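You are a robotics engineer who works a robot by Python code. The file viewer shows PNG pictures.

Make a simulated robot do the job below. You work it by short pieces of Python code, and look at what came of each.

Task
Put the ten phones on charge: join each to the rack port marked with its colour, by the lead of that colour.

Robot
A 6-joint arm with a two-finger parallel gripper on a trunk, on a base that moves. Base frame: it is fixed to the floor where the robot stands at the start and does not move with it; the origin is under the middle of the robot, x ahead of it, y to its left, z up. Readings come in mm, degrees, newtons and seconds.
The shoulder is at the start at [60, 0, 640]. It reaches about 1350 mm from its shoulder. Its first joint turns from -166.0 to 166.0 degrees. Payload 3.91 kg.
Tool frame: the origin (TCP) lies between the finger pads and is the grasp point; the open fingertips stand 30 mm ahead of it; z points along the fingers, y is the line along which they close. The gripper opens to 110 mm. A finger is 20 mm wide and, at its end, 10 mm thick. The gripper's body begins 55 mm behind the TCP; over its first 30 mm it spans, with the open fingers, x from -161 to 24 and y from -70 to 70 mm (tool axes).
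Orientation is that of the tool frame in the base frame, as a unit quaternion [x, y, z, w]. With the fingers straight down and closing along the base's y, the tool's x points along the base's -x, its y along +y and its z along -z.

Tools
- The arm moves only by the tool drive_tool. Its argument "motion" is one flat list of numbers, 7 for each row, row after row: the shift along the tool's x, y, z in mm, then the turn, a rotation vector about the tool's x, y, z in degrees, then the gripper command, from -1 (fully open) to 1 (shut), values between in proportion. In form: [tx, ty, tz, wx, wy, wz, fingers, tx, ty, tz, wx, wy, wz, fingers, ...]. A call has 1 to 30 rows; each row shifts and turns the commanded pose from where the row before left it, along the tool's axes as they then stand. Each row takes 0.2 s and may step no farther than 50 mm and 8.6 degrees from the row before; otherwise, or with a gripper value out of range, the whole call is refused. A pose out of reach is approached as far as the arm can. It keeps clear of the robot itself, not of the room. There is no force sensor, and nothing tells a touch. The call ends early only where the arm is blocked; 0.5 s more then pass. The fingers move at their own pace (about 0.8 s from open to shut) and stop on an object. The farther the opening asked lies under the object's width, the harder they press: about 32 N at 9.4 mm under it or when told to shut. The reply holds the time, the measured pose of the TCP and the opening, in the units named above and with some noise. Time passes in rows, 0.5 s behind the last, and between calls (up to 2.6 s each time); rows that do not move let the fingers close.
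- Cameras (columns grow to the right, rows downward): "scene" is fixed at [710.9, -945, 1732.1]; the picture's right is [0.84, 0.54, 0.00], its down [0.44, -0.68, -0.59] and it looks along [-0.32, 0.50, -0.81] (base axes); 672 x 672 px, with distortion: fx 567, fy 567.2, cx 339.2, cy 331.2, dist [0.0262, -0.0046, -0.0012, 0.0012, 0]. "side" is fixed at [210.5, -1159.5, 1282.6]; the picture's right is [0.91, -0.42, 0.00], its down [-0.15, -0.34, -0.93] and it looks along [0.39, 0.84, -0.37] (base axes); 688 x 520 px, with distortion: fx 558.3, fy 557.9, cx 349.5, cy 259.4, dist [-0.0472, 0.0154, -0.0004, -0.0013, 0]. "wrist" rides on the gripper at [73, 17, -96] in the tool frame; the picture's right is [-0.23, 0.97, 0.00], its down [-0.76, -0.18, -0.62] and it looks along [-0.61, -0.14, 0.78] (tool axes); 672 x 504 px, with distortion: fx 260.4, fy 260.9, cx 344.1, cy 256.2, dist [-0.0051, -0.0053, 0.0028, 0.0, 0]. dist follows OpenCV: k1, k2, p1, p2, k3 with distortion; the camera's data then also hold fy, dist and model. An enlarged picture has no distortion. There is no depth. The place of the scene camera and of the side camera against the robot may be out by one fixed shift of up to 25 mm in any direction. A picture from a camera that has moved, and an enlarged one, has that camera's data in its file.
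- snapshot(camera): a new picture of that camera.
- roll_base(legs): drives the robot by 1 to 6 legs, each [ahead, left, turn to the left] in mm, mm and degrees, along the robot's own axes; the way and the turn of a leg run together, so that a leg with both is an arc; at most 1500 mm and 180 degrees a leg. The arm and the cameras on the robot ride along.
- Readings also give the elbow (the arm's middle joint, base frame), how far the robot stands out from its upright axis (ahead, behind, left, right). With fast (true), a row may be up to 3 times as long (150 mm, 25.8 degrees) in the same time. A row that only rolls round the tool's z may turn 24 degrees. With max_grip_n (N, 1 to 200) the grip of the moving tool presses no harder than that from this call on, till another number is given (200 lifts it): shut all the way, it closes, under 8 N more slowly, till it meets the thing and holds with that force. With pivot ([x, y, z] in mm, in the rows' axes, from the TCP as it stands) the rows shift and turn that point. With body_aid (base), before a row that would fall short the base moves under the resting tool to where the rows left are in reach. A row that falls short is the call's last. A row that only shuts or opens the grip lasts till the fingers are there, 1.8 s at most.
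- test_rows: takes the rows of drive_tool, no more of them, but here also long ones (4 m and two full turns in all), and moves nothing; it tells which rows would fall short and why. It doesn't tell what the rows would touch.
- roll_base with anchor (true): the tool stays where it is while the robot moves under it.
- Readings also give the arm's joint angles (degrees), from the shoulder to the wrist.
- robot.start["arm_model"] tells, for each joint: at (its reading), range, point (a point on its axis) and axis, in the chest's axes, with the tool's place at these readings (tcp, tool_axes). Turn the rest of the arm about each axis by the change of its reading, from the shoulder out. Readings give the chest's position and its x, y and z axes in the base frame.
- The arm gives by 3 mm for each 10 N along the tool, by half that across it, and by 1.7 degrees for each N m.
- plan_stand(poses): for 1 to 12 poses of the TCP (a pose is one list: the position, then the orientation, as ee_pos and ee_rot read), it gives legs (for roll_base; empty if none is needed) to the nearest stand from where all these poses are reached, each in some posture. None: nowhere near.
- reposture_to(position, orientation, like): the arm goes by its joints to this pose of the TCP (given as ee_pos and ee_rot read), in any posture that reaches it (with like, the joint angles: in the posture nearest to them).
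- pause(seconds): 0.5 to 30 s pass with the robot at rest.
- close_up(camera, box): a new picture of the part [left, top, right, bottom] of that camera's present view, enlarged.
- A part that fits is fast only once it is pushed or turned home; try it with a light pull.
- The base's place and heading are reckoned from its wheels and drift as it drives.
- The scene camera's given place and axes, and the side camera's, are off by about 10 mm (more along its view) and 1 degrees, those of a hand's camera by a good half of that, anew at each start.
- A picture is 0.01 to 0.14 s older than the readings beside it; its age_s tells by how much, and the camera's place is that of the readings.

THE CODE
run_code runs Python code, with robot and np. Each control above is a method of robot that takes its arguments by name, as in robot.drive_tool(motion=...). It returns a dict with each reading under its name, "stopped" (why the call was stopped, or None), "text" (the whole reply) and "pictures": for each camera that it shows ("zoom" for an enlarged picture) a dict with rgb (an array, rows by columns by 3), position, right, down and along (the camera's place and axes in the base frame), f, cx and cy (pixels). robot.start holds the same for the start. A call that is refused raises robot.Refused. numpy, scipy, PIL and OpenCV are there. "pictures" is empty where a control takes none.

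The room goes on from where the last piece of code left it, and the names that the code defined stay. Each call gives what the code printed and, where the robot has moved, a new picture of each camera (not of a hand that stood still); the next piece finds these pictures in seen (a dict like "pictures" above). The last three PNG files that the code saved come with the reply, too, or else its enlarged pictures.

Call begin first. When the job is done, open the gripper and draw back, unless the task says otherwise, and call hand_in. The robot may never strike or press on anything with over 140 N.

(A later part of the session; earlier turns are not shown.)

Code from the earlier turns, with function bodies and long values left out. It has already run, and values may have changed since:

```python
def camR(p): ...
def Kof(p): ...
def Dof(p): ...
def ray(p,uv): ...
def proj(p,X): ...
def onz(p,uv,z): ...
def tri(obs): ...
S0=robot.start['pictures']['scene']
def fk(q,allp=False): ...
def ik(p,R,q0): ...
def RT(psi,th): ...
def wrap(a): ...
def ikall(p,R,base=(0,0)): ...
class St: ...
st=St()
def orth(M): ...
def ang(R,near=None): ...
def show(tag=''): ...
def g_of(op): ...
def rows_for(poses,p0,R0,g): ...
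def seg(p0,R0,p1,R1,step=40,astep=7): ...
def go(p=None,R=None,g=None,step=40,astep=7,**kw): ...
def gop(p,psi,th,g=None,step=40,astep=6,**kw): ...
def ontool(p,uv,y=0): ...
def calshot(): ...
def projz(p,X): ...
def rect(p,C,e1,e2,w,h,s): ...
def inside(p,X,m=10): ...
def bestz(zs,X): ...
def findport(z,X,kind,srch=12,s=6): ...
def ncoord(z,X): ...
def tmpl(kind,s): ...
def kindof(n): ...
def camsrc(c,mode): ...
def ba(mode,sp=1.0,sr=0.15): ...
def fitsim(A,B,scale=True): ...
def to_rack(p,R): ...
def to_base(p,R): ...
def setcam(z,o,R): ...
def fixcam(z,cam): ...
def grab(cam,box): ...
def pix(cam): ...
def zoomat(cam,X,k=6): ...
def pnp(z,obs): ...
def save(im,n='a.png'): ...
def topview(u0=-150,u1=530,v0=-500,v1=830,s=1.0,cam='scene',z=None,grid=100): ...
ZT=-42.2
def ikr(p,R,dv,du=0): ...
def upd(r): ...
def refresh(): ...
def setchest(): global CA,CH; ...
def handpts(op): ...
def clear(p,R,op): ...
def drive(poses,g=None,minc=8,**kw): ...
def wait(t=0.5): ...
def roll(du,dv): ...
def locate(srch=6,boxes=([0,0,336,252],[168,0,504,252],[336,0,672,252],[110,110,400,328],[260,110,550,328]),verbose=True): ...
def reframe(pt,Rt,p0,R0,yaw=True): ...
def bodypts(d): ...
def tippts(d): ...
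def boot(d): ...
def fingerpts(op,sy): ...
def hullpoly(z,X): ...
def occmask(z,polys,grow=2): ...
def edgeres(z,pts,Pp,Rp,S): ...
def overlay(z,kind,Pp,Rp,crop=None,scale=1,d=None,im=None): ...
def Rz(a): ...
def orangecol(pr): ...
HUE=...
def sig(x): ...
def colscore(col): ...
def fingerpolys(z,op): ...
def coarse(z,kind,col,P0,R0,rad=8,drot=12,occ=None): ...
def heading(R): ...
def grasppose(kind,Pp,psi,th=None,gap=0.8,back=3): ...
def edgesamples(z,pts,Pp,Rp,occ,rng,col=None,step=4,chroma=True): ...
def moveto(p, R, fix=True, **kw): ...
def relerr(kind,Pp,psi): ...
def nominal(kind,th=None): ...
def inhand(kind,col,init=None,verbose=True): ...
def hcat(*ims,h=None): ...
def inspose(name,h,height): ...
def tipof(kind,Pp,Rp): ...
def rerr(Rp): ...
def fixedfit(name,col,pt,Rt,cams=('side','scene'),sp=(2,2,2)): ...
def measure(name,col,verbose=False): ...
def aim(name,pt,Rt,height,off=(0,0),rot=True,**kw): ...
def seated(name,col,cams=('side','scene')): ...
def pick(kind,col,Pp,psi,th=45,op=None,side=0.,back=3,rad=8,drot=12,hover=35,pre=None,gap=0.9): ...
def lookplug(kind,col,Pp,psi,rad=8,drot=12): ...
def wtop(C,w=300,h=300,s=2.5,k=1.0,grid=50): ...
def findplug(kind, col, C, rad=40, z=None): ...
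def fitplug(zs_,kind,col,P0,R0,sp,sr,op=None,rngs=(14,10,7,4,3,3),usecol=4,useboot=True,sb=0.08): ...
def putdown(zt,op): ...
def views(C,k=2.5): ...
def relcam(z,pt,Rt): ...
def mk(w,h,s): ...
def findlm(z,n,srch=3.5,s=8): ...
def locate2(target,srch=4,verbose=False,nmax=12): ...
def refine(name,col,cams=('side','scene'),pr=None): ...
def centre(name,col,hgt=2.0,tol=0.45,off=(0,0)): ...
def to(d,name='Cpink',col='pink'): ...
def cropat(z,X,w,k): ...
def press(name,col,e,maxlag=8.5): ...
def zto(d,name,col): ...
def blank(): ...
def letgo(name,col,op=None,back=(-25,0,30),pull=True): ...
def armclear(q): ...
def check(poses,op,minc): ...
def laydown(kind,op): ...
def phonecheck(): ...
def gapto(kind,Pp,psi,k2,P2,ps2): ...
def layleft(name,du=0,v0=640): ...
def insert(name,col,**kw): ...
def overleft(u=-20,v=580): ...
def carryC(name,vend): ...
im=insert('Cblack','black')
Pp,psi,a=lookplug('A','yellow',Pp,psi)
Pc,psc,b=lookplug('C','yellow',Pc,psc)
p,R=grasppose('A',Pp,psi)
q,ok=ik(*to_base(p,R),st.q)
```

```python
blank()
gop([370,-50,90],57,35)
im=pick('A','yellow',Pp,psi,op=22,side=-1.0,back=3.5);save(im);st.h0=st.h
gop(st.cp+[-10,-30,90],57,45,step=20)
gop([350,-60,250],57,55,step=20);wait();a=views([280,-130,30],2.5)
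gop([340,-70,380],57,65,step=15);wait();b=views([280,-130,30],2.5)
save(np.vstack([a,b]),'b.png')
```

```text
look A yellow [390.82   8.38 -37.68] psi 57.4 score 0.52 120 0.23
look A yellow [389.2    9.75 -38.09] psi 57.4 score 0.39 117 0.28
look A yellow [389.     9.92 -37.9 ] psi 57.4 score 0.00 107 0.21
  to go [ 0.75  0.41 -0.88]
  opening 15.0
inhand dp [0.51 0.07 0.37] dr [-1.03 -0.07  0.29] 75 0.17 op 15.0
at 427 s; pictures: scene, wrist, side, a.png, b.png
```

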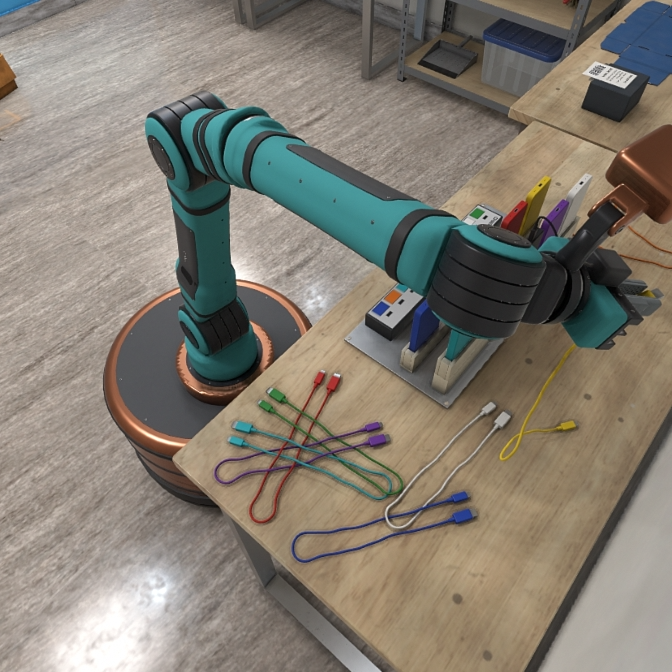

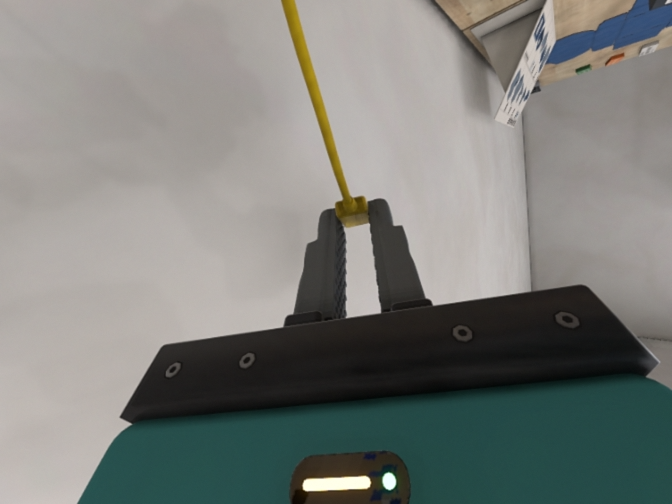

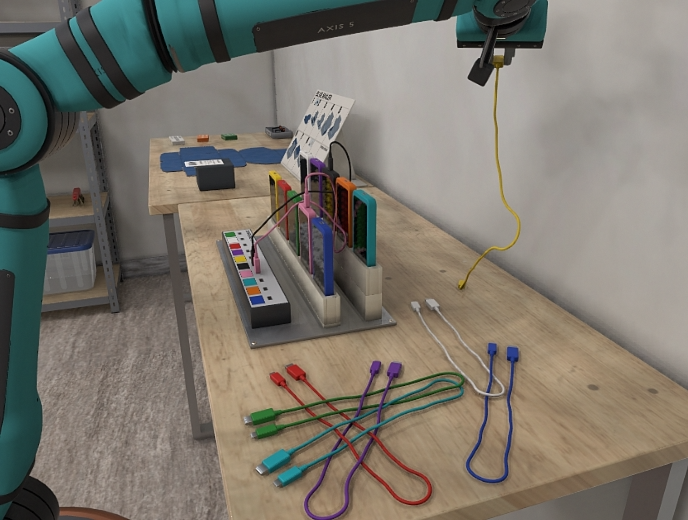

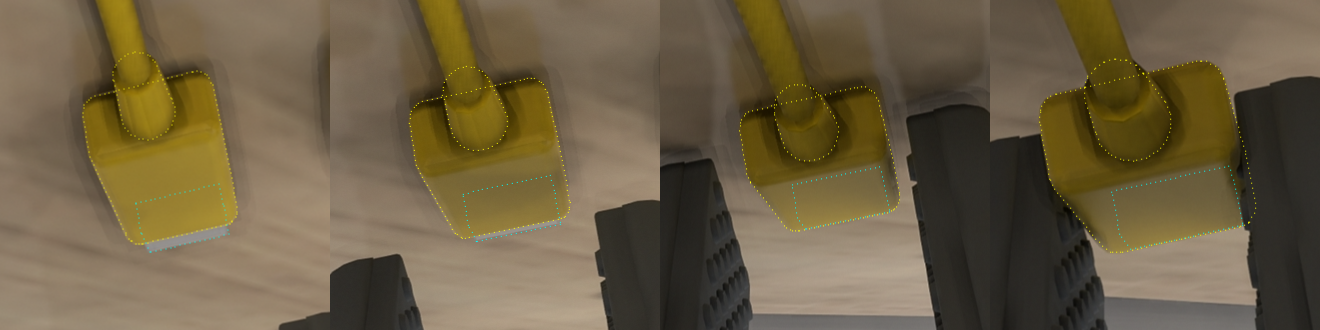

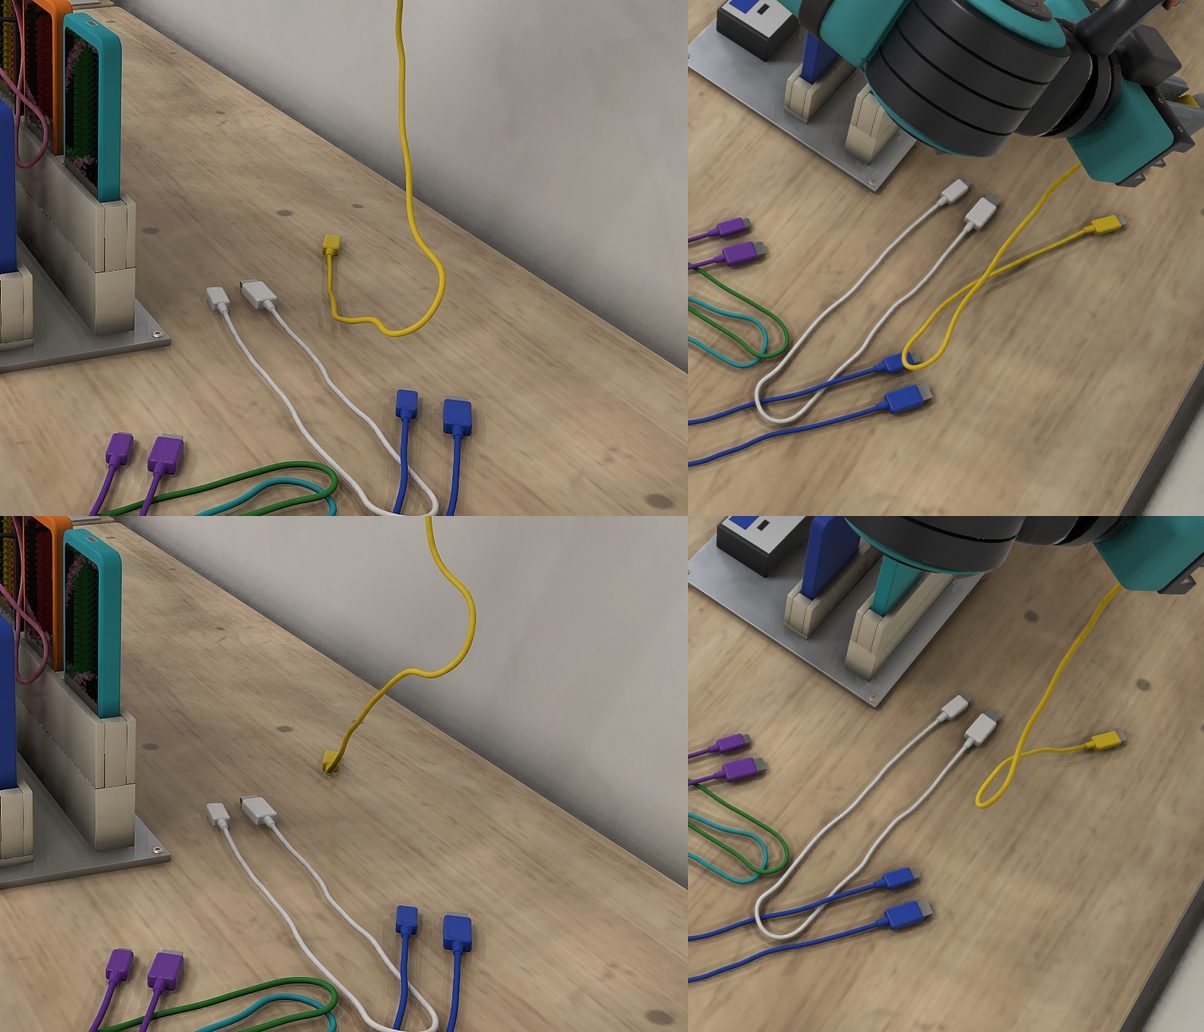

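```python
blank()
def clean(h):
    hp,hR=h;a=np.arctan2(hR[0,0],hR[2,0]);x=np.array([np.sin(a),0,np.cos(a)]);y=np.array([0,1.,0])
    return np.array([hp[0],0.04,hp[2]]),np.array([x,y,np.cross(x,y)]).T
st.h=st.h0=clean(st.h0)
def carryleft():
    gop([-75,-130,590],30,75,step=22)
    gop([-85,300,590],70,80,step=25)
    gop([-60,520,560],85,85,step=22)
    gop([-40,620,540],90,85,step=15);wait(1.5)
gop([330,-70,520],57,75,step=15);gop([310,-110,590],50,75,step=15);wait(1)
gop([190,-200,590],45,75,step=20)
carryleft();a=views([0,560,100],2.2)
layleft('Ayellow',du=10)
pt,Rt,im=refine('Ayellow','yellow');pt,Rt,e=measure('Ayellow','yellow')
save(im);save(views([0,450,0],3),'b.png')
```

```text
refine x [-1.27  0.1   0.36 -0.04 -0.77  0.03 -0.06 -0.07  0.09] [76, 50, 56] 0.4
  wrist: tip [-3.35 -1.69 27.98] rot [0.07 1.54 0.04]
at 470 s; pictures: scene, wrist, side, a.png, b.png
```

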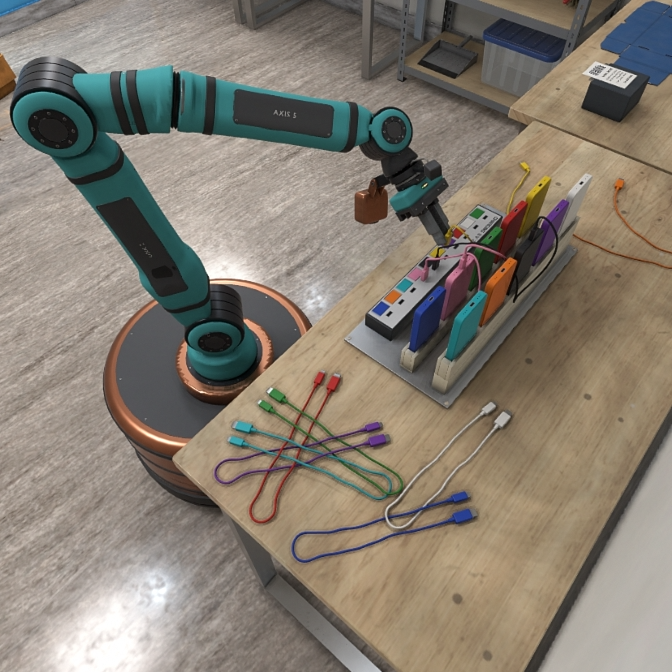

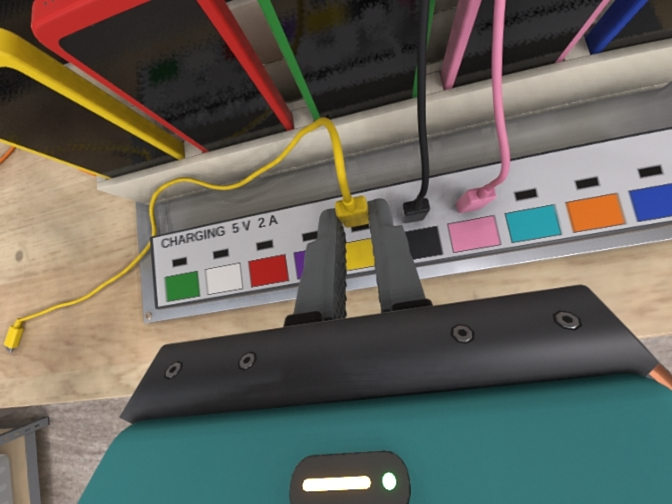

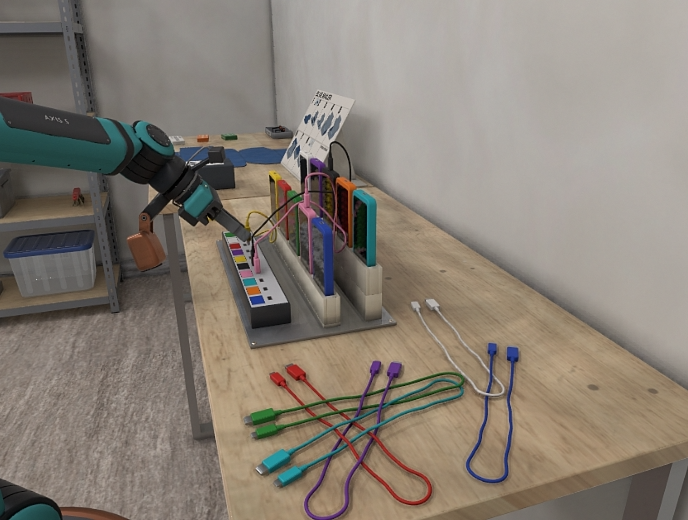

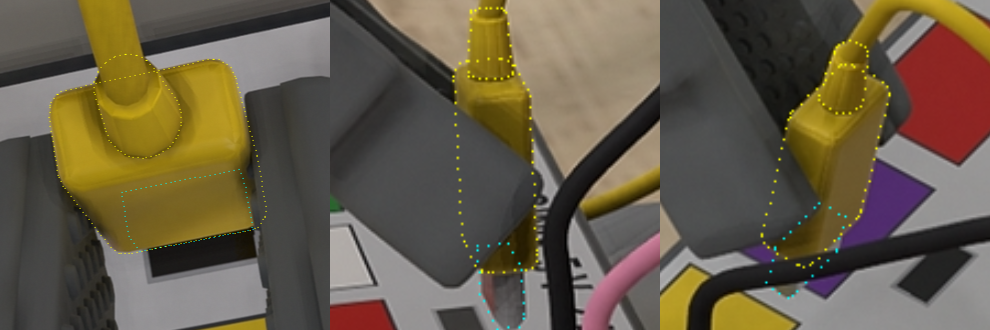

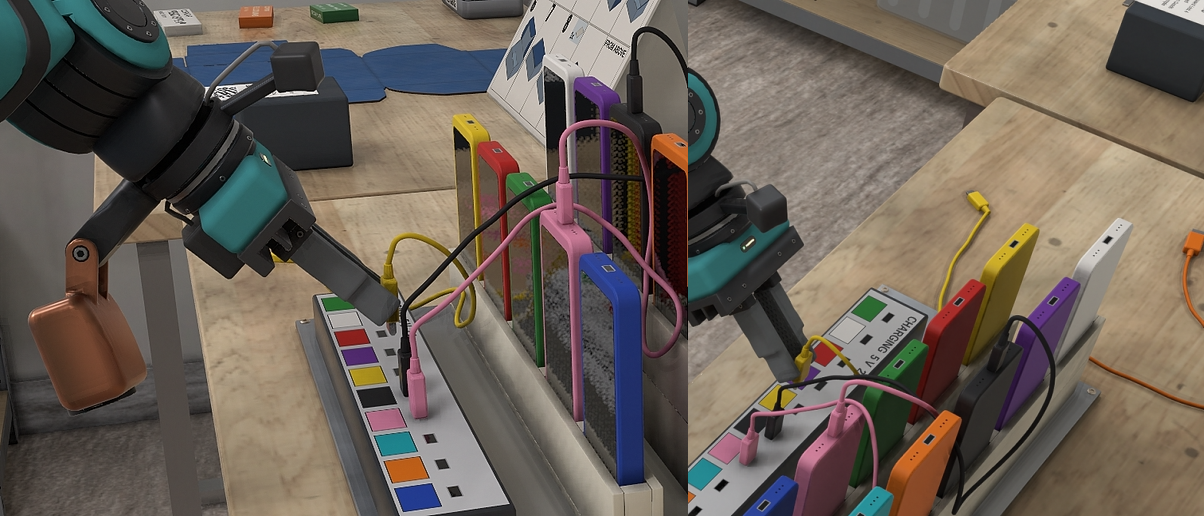

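```python
blank()
X=onz(fixcam(S0,'scene'),(524,166),ZT+5);print(X)
save(hcat(cropat(zoomat('scene',X,6),X,120,4),cropat(zoomat('wrist',X,6),X,300,1.6)))
```

```text
[-38.48 596.81 -37.2 ]
at 470 s; pictures: a.png
```

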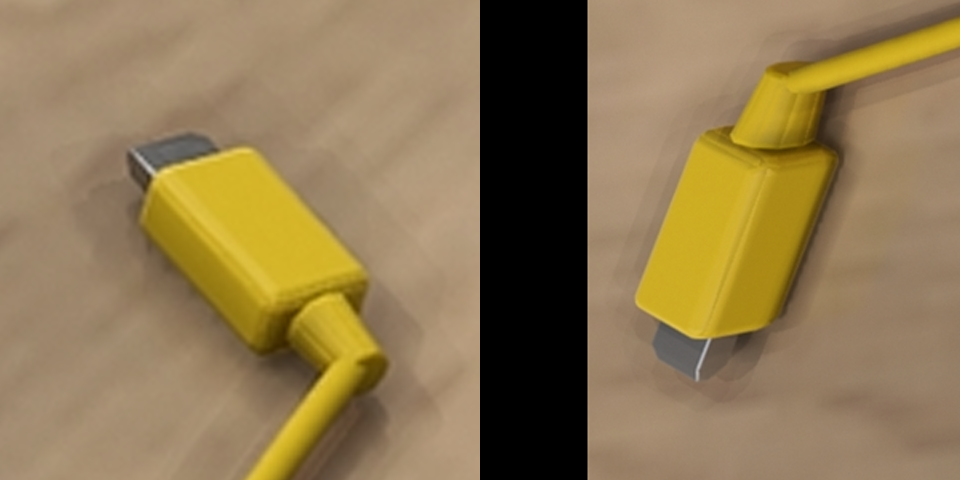

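```python
blank()
for ps in(150,160,170):
    p,R=grasppose('C',np.array([-38,597,ZT+4]),ps);q,ok=ik(*to_base(p,R),[-50,30,0,70,-30,100,-130]);print(ps,q,ok,armclear(q),clear(p+[0,0,10],R,22)[:2])
im=insert('Ayellow','yellow');save(im)
overleft(-38,597)
Pp,psi=findplug('C','yellow',[-38,597],30);save(wtop([-10,560],340,220,2),'b.png')
```

```text
150 [ -43.68   24.76    0.     84.25   44.57   83.47 -110.63] True (np.float64(-8.04996898262791), 'front') (np.float64(10.587867965644033), 'table')
160 [ -44.18   27.44    0.     80.04   41.84   90.75 -116.18] True (np.float64(0.061369802788547645), 'front') (np.float64(10.58786796564403), 'table')
170 [ -44.95   30.05    0.     75.84   38.74   97.66 -121.91] True (np.float64(9.491484270189702), 'front') (np.float64(10.587867965644033), 'table')
  wrist: tip [-3.35 -1.69 27.98] rot [0.07 1.54 0.04]
  wrist: tip [-0.77  0.41  7.37] rot [-0.2   0.15 -0.05]
  wrist: tip [-0.06 -0.59  4.19] rot [-0.2   0.18 -0.05]
  wrist: tip [0.34 0.53 1.74] rot [-0.24  0.19 -0.05]
cmd -5.0  wrist: tip [-0.28  0.28 -2.5 ] rot [-0.16 -0.02 -0.14]
cmd -12.0  wrist: tip [-0.28  0.01 -8.56] rot [-0.19 -0.17 -0.13]
cmd -14.0  wrist: tip [-0.25  0.   -8.98] rot [-0.16 -0.42 -0.11]
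cmd -16.0  wrist: tip [-0.23  0.03 -9.06] rot [-0.09 -0.73 -0.12]
cmd -7.4  wrist: tip [-0.31  0.03 -8.98] rot [-0.33  0.65 -0.18]
seated? Ayellow tip [ 0.09  0.23 -9.09] rot [ 0.84 -0.1   0.84] 145 0.35
find C yellow [-36.  597.5 -38.2] 152 0.73
at 492 s; pictures: scene, wrist, side, a.png, b.png
```

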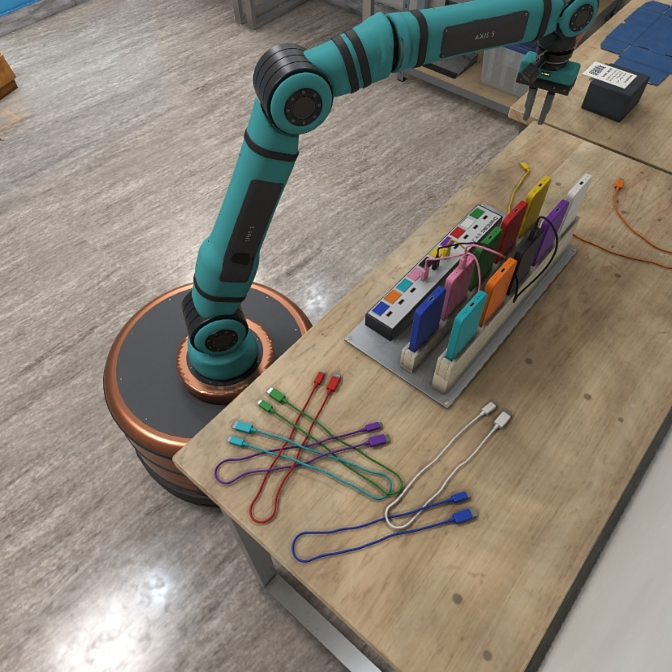

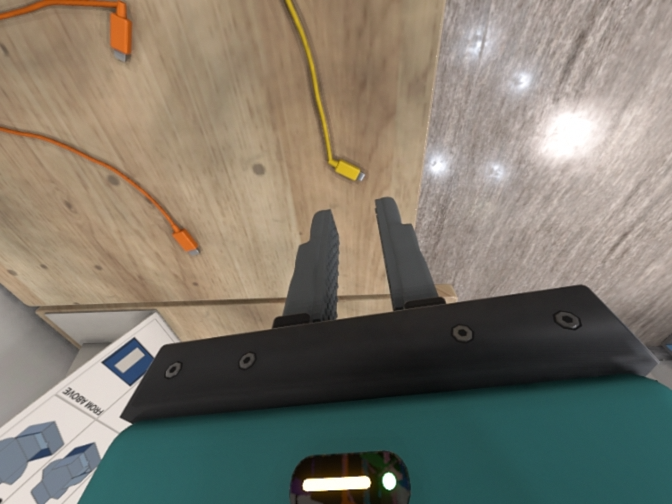

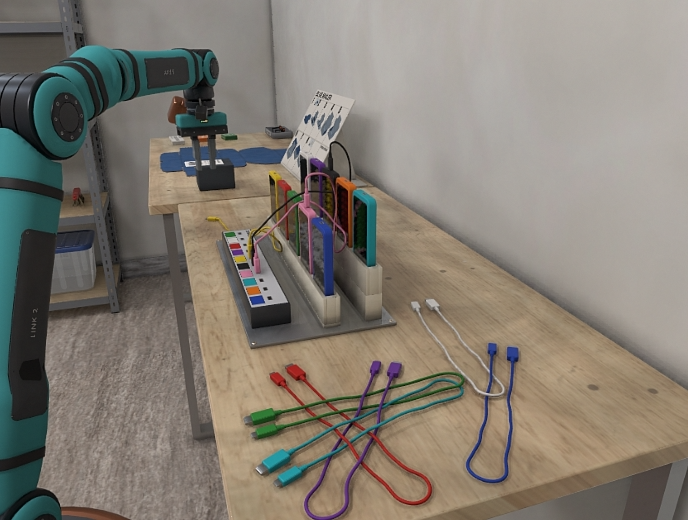

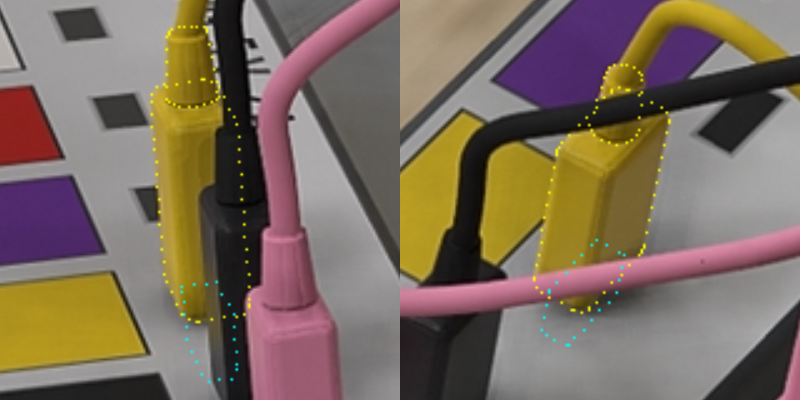

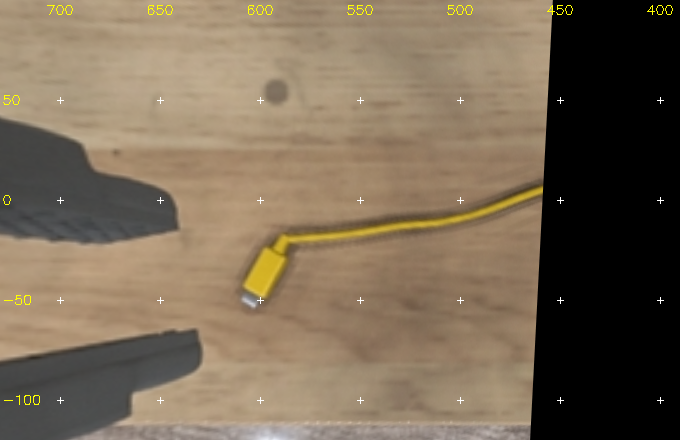

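```python
blank();st.armc=-12
gop([-20,600,90],150,20)
im=pick('C','yellow',Pp,psi,op=22,back=3.5);save(im);st.h=st.h0=clean(st.h)
gop([st.cp[0]-10,st.cp[1]-20,110],st.psi,35,step=20);st.armc=0
gop([-30,450,270],160,0,step=22,astep=5)
gop([-30,300,340],180,-45,step=22,astep=5);wait(1)
save(views([50,260,150],2.6),'b.png')
```

```text
look C yellow [-40.09 597.92 -38.62] psi 150.6 score 0.37 97 0.18
look C yellow [-33.   594.25 -37.8 ] psi 148.3 score 0.31 57 2.0
Traceback (most recent call last):
  File "code72", line 3, in <module>
    im=pick('C','yellow',Pp,psi,op=22,back=3.5);save(im);st.h=st.h0=clean(st.h)
  File "code35", line 9, in pick
    if st.info['med']>0.7 or st.info['n']<40: save(np.hstack(ims));raise RuntimeError('poor fit')
                                                                   ^^^^^^^^^^^^^^^^^^^^^^^^^^^^^^
RuntimeError: poor fit
at 497 s; pictures: scene, wrist, side, a.png
```

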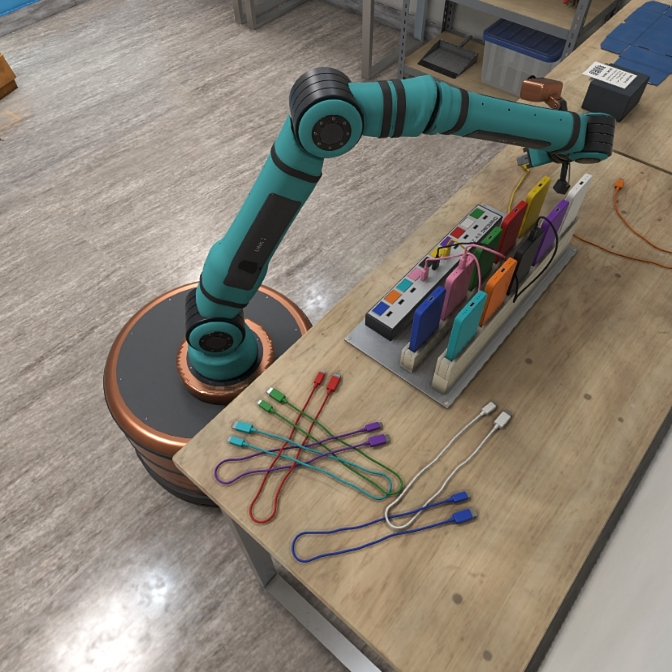

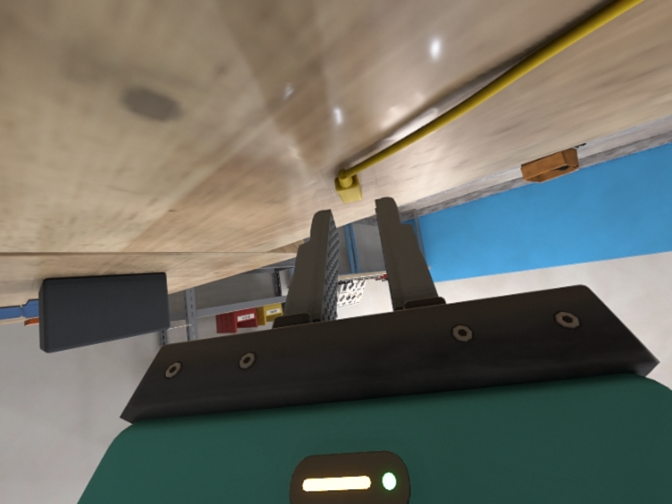

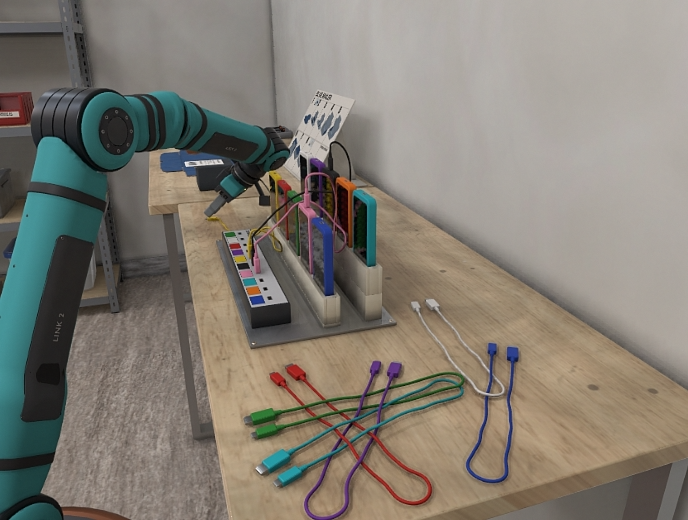

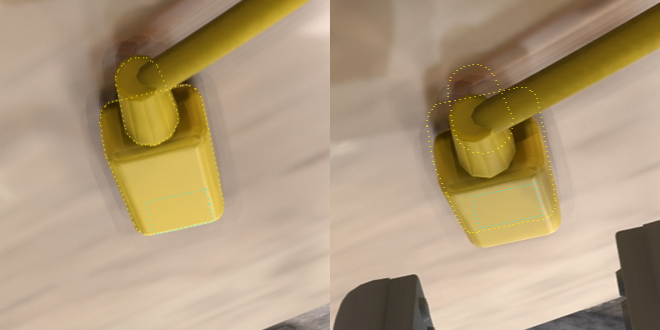

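```python
blank();HUE['yellow']=(51,11,.38)
im=pick('C','yellow',[-39,597.5],150.6,op=22,back=3.5);save(im);st.h=st.h0=clean(st.h)
gop([st.cp[0]-10,st.cp[1]-20,110],st.psi,35,step=20);st.armc=0
gop([-30,450,270],160,0,step=22,astep=5)
gop([-30,300,340],180,-45,step=22,astep=5);wait(1)
save(views([50,260,150],2.6),'b.png')
```

```text
look C yellow [-41.15 597.87 -38.01] psi 150.6 score 0.61 99 0.2
look C yellow [-39.47 599.66 -38.66] psi 150.5 score 0.54 90 0.15
look C yellow [-39.66 599.65 -37.55] psi 150.5 score 0.00 76 0.12
  to go [ 0.43 -0.28 -0.58]
  opening 11.2
inhand dp [-0.01 -0.    0.01] dr [0.64 0.46 0.26] 41 0.25 op 11.2
at 512 s; pictures: scene, wrist, side, a.png, b.png
```

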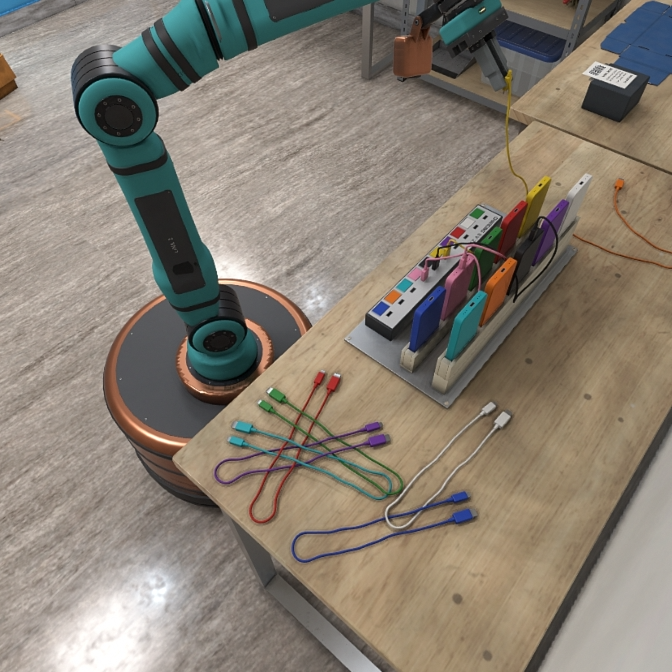

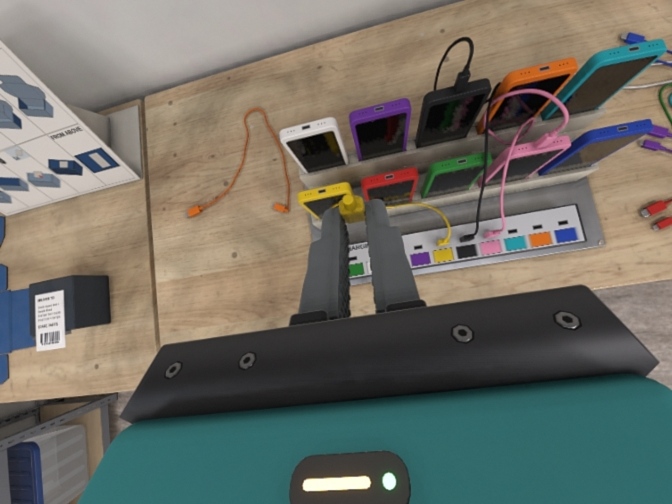

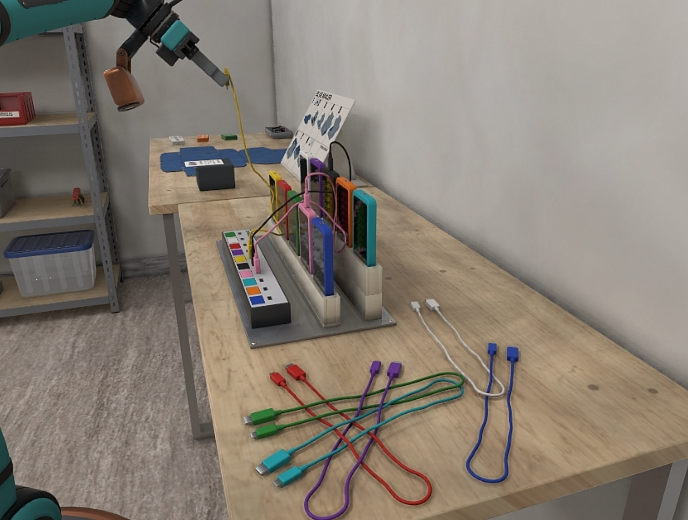

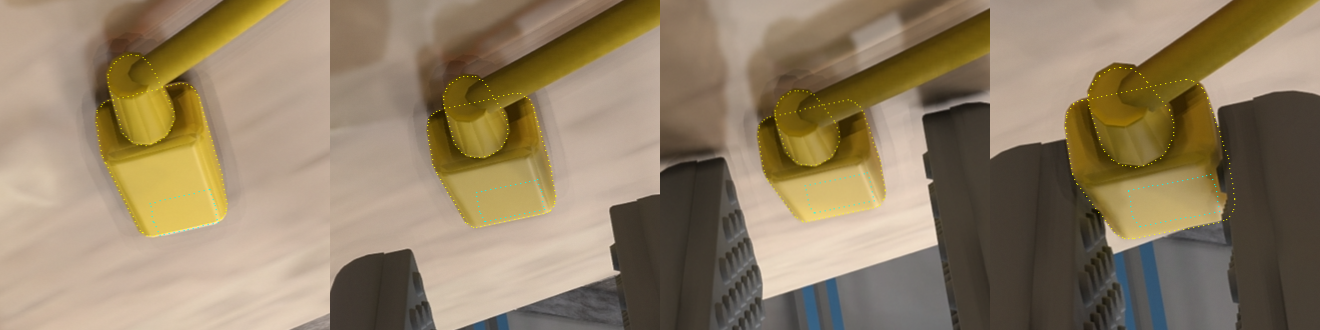

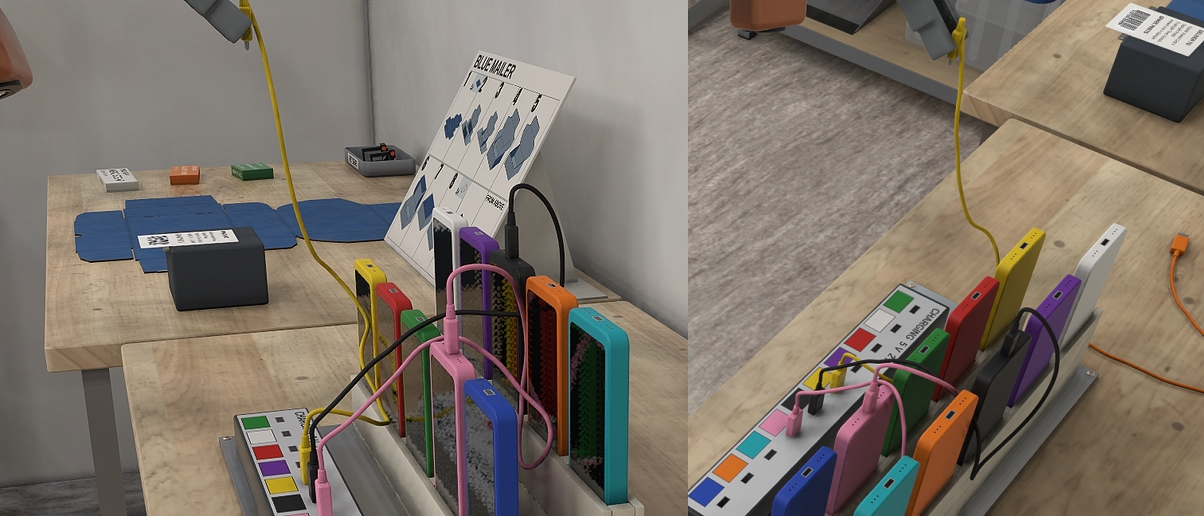

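```python
blank()
gop([100,305,350],180,-45,step=12);wait();a=views([70,280,130],3.5)
gop([105,320,270],180,-45,step=10)
gop([100,350,200],180,-45,step=10);wait(1);b=views([70,280,110],3.5)
save(a);save(b,'b.png')
```

```text
at 520 s; pictures: scene, wrist, side, a.png, b.png
```

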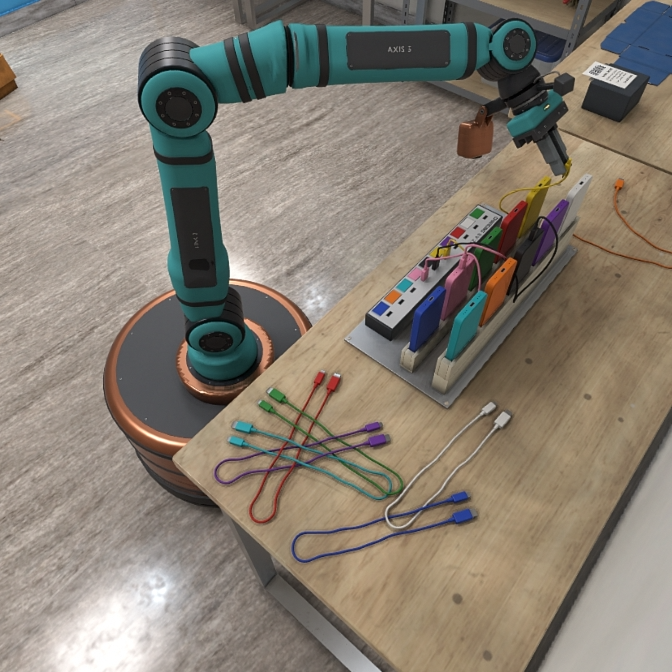

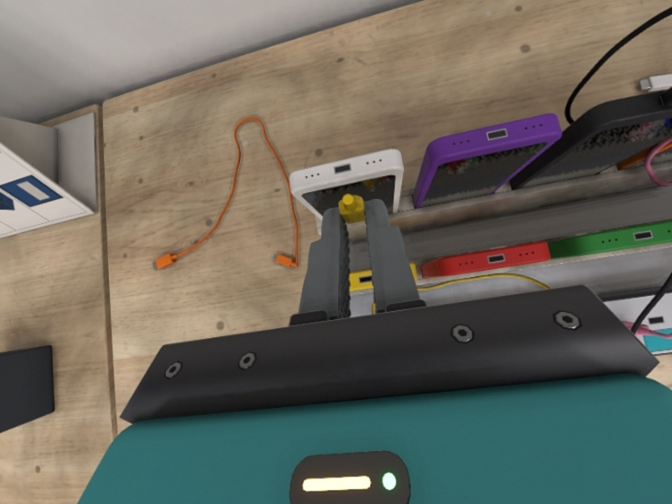

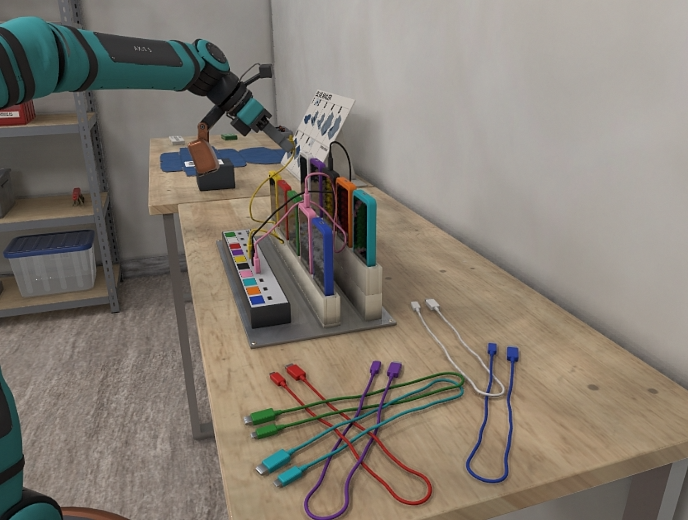

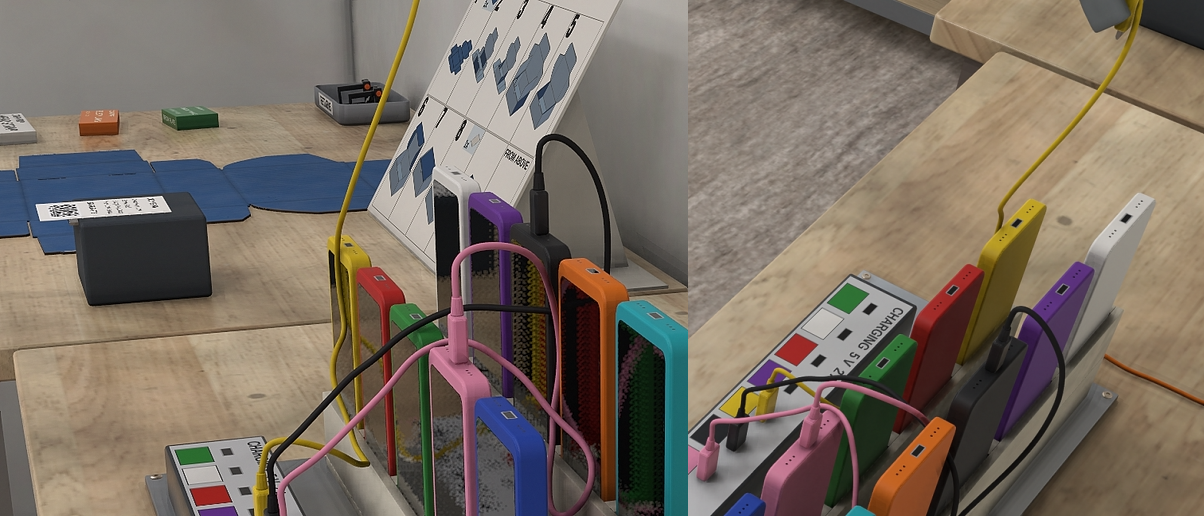

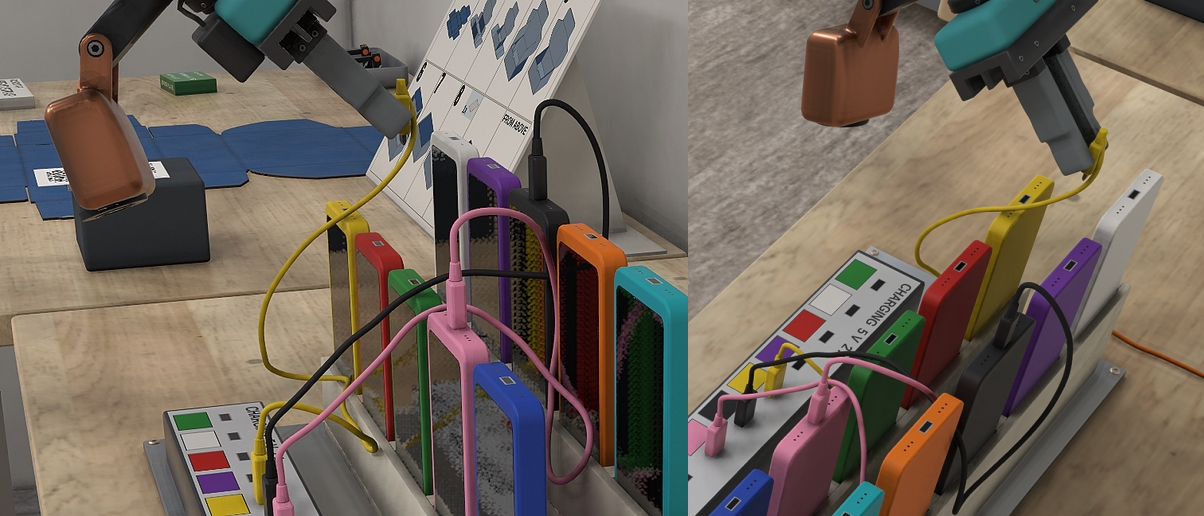

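```python
blank()
gop([60,300,330],180,-45,step=15)
gop([40,240,450],180,-45,step=15)
gop([130,230,420],180,-45,step=12);wait(1)
save(views([70,240,150],3))
```

```text
at 528 s; pictures: scene, wrist, side, a.png
```

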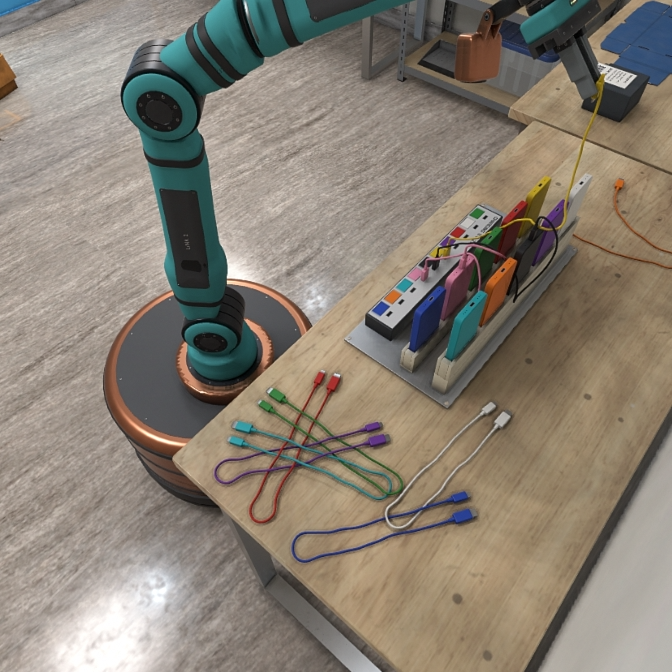

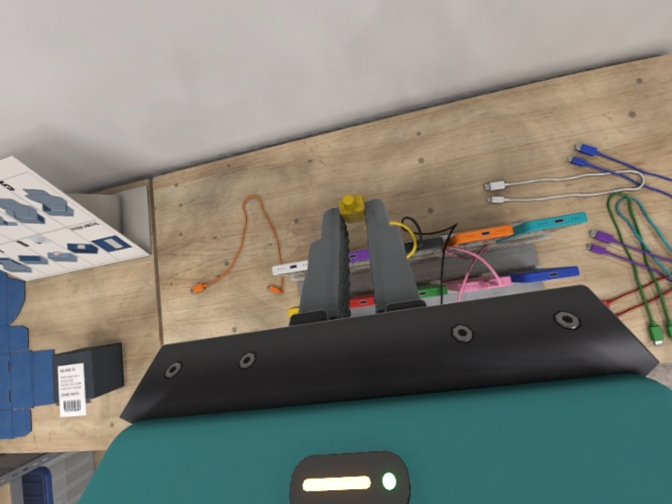

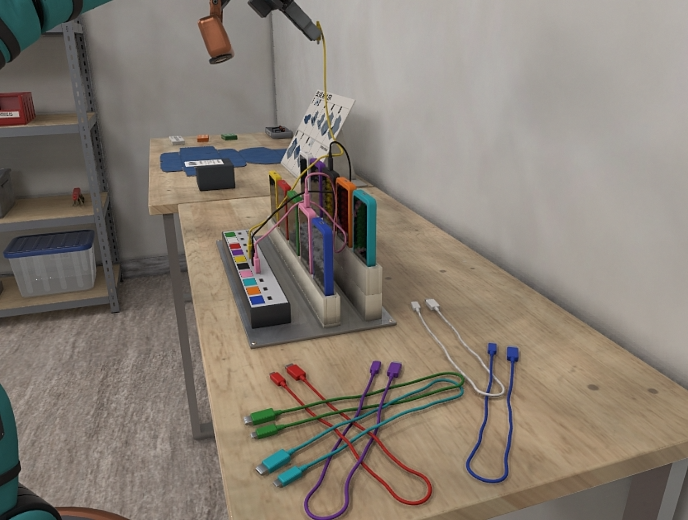

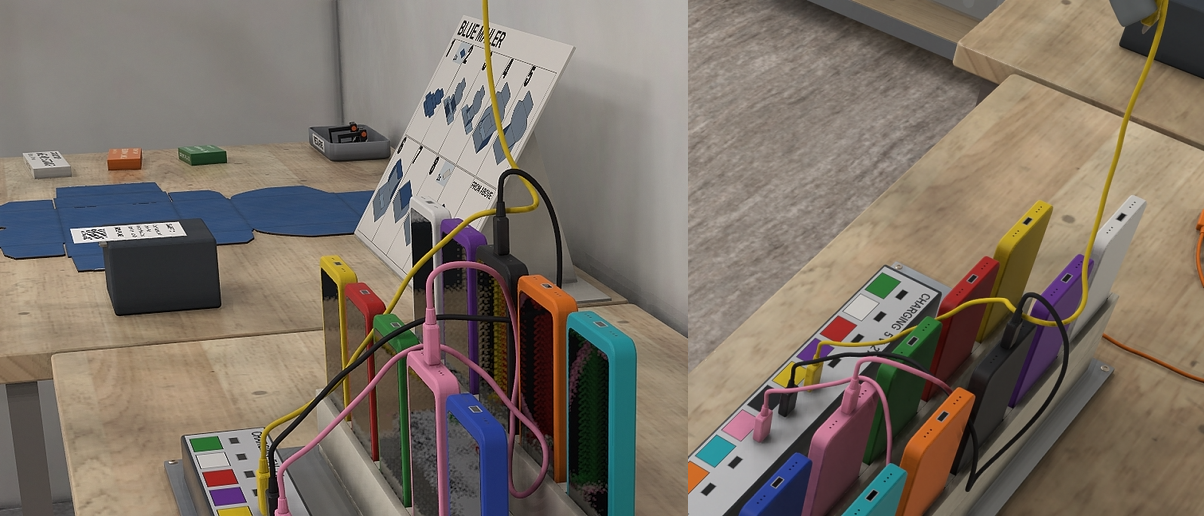

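```python
blank()
gop([85,270,400],180,-45,step=10)
gop([80,300,310],180,-45,step=10);wait(1)
save(views([70,260,130],3.5))
```

```text
at 534 s; pictures: scene, wrist, side, a.png
```

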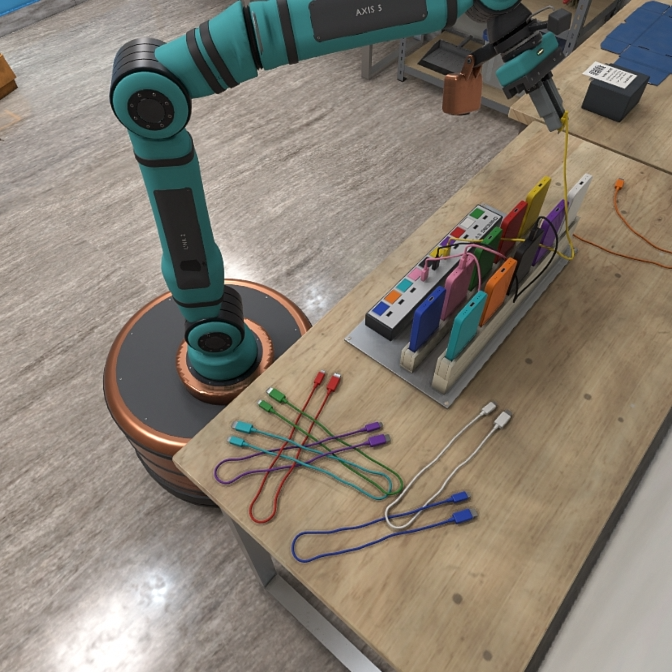

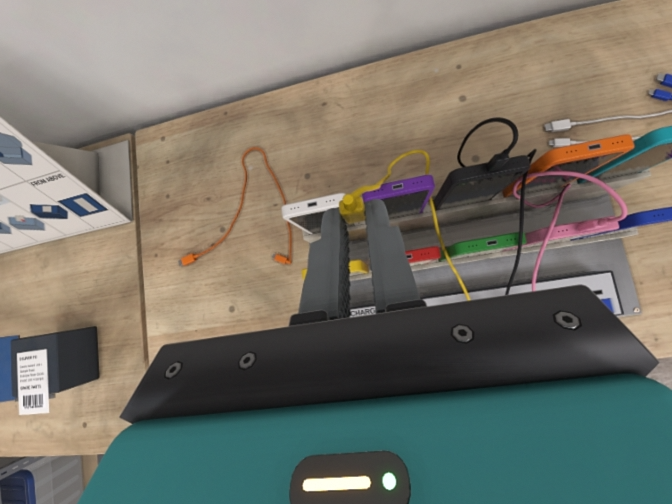

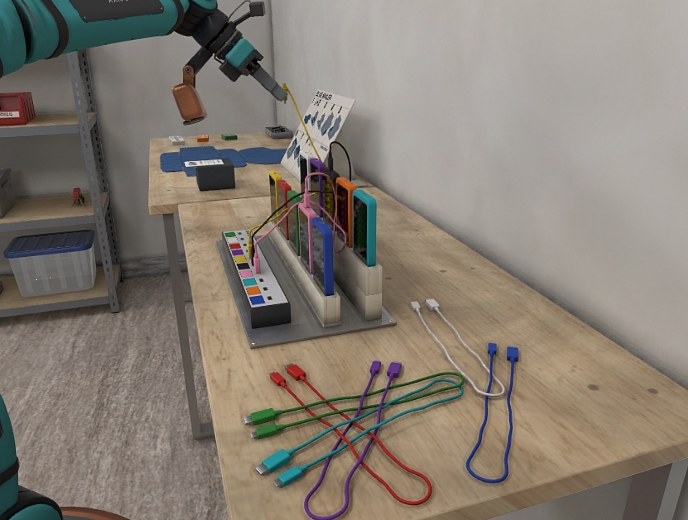

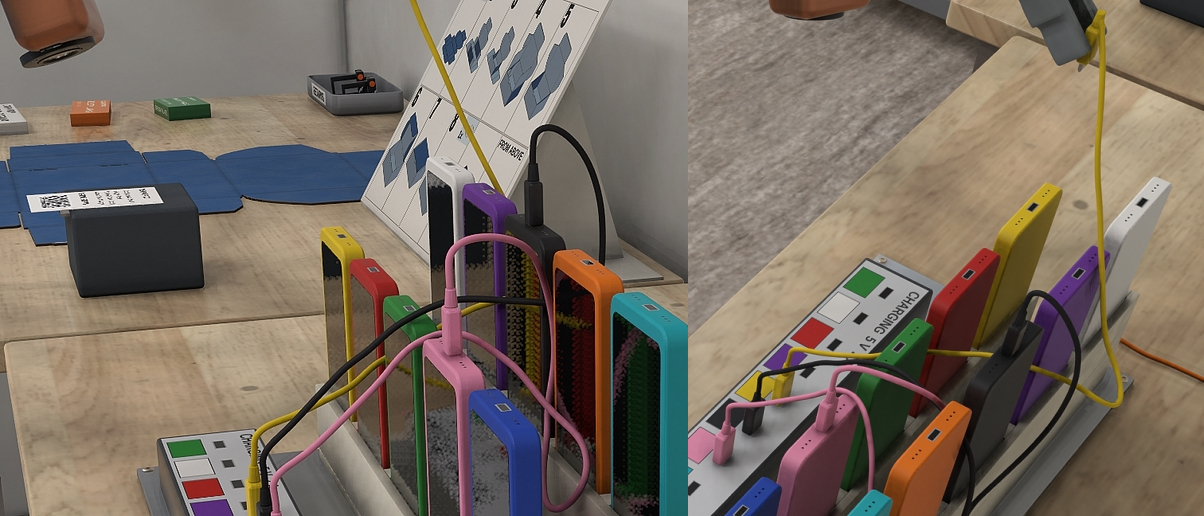

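```python
blank()
gop([70,345,270],180,-45,step=8)
p,R=inspose('Cyellow',st.h,25);go(p,R,step=8);wait(1)
pt,Rt,im=refine('Cyellow','yellow');pt,Rt,e=measure('Cyellow','yellow',True)
save(im);save(views([120,300,130],4.5),'b.png')
```

```text
refine x [-0.94  0.08  0.15  0.07 -0.66 -0.01  0.03 -0.03  0.01] [53, 37, 49] 0.31
  marks ['Dred1', 'Cwhite', 'Dwhite-1', 'Dwhite1', 'Cred', 'Dpurple1', 'Dred-1', 'Cpurple', 'Dpurple-1', 'Dgreen1'] e [0.3  1.27 0.42 0.49 0.75 0.44 0.16 2.06 0.63 0.4 ] dp [-0.47  1.99  1.14] dr [-0.06  0.   -0.08]
  wrist: tip [-1.89  0.02 22.73] rot [-0.07  0.96  0.13]
at 540 s; pictures: scene, wrist, side, a.png, b.png
```

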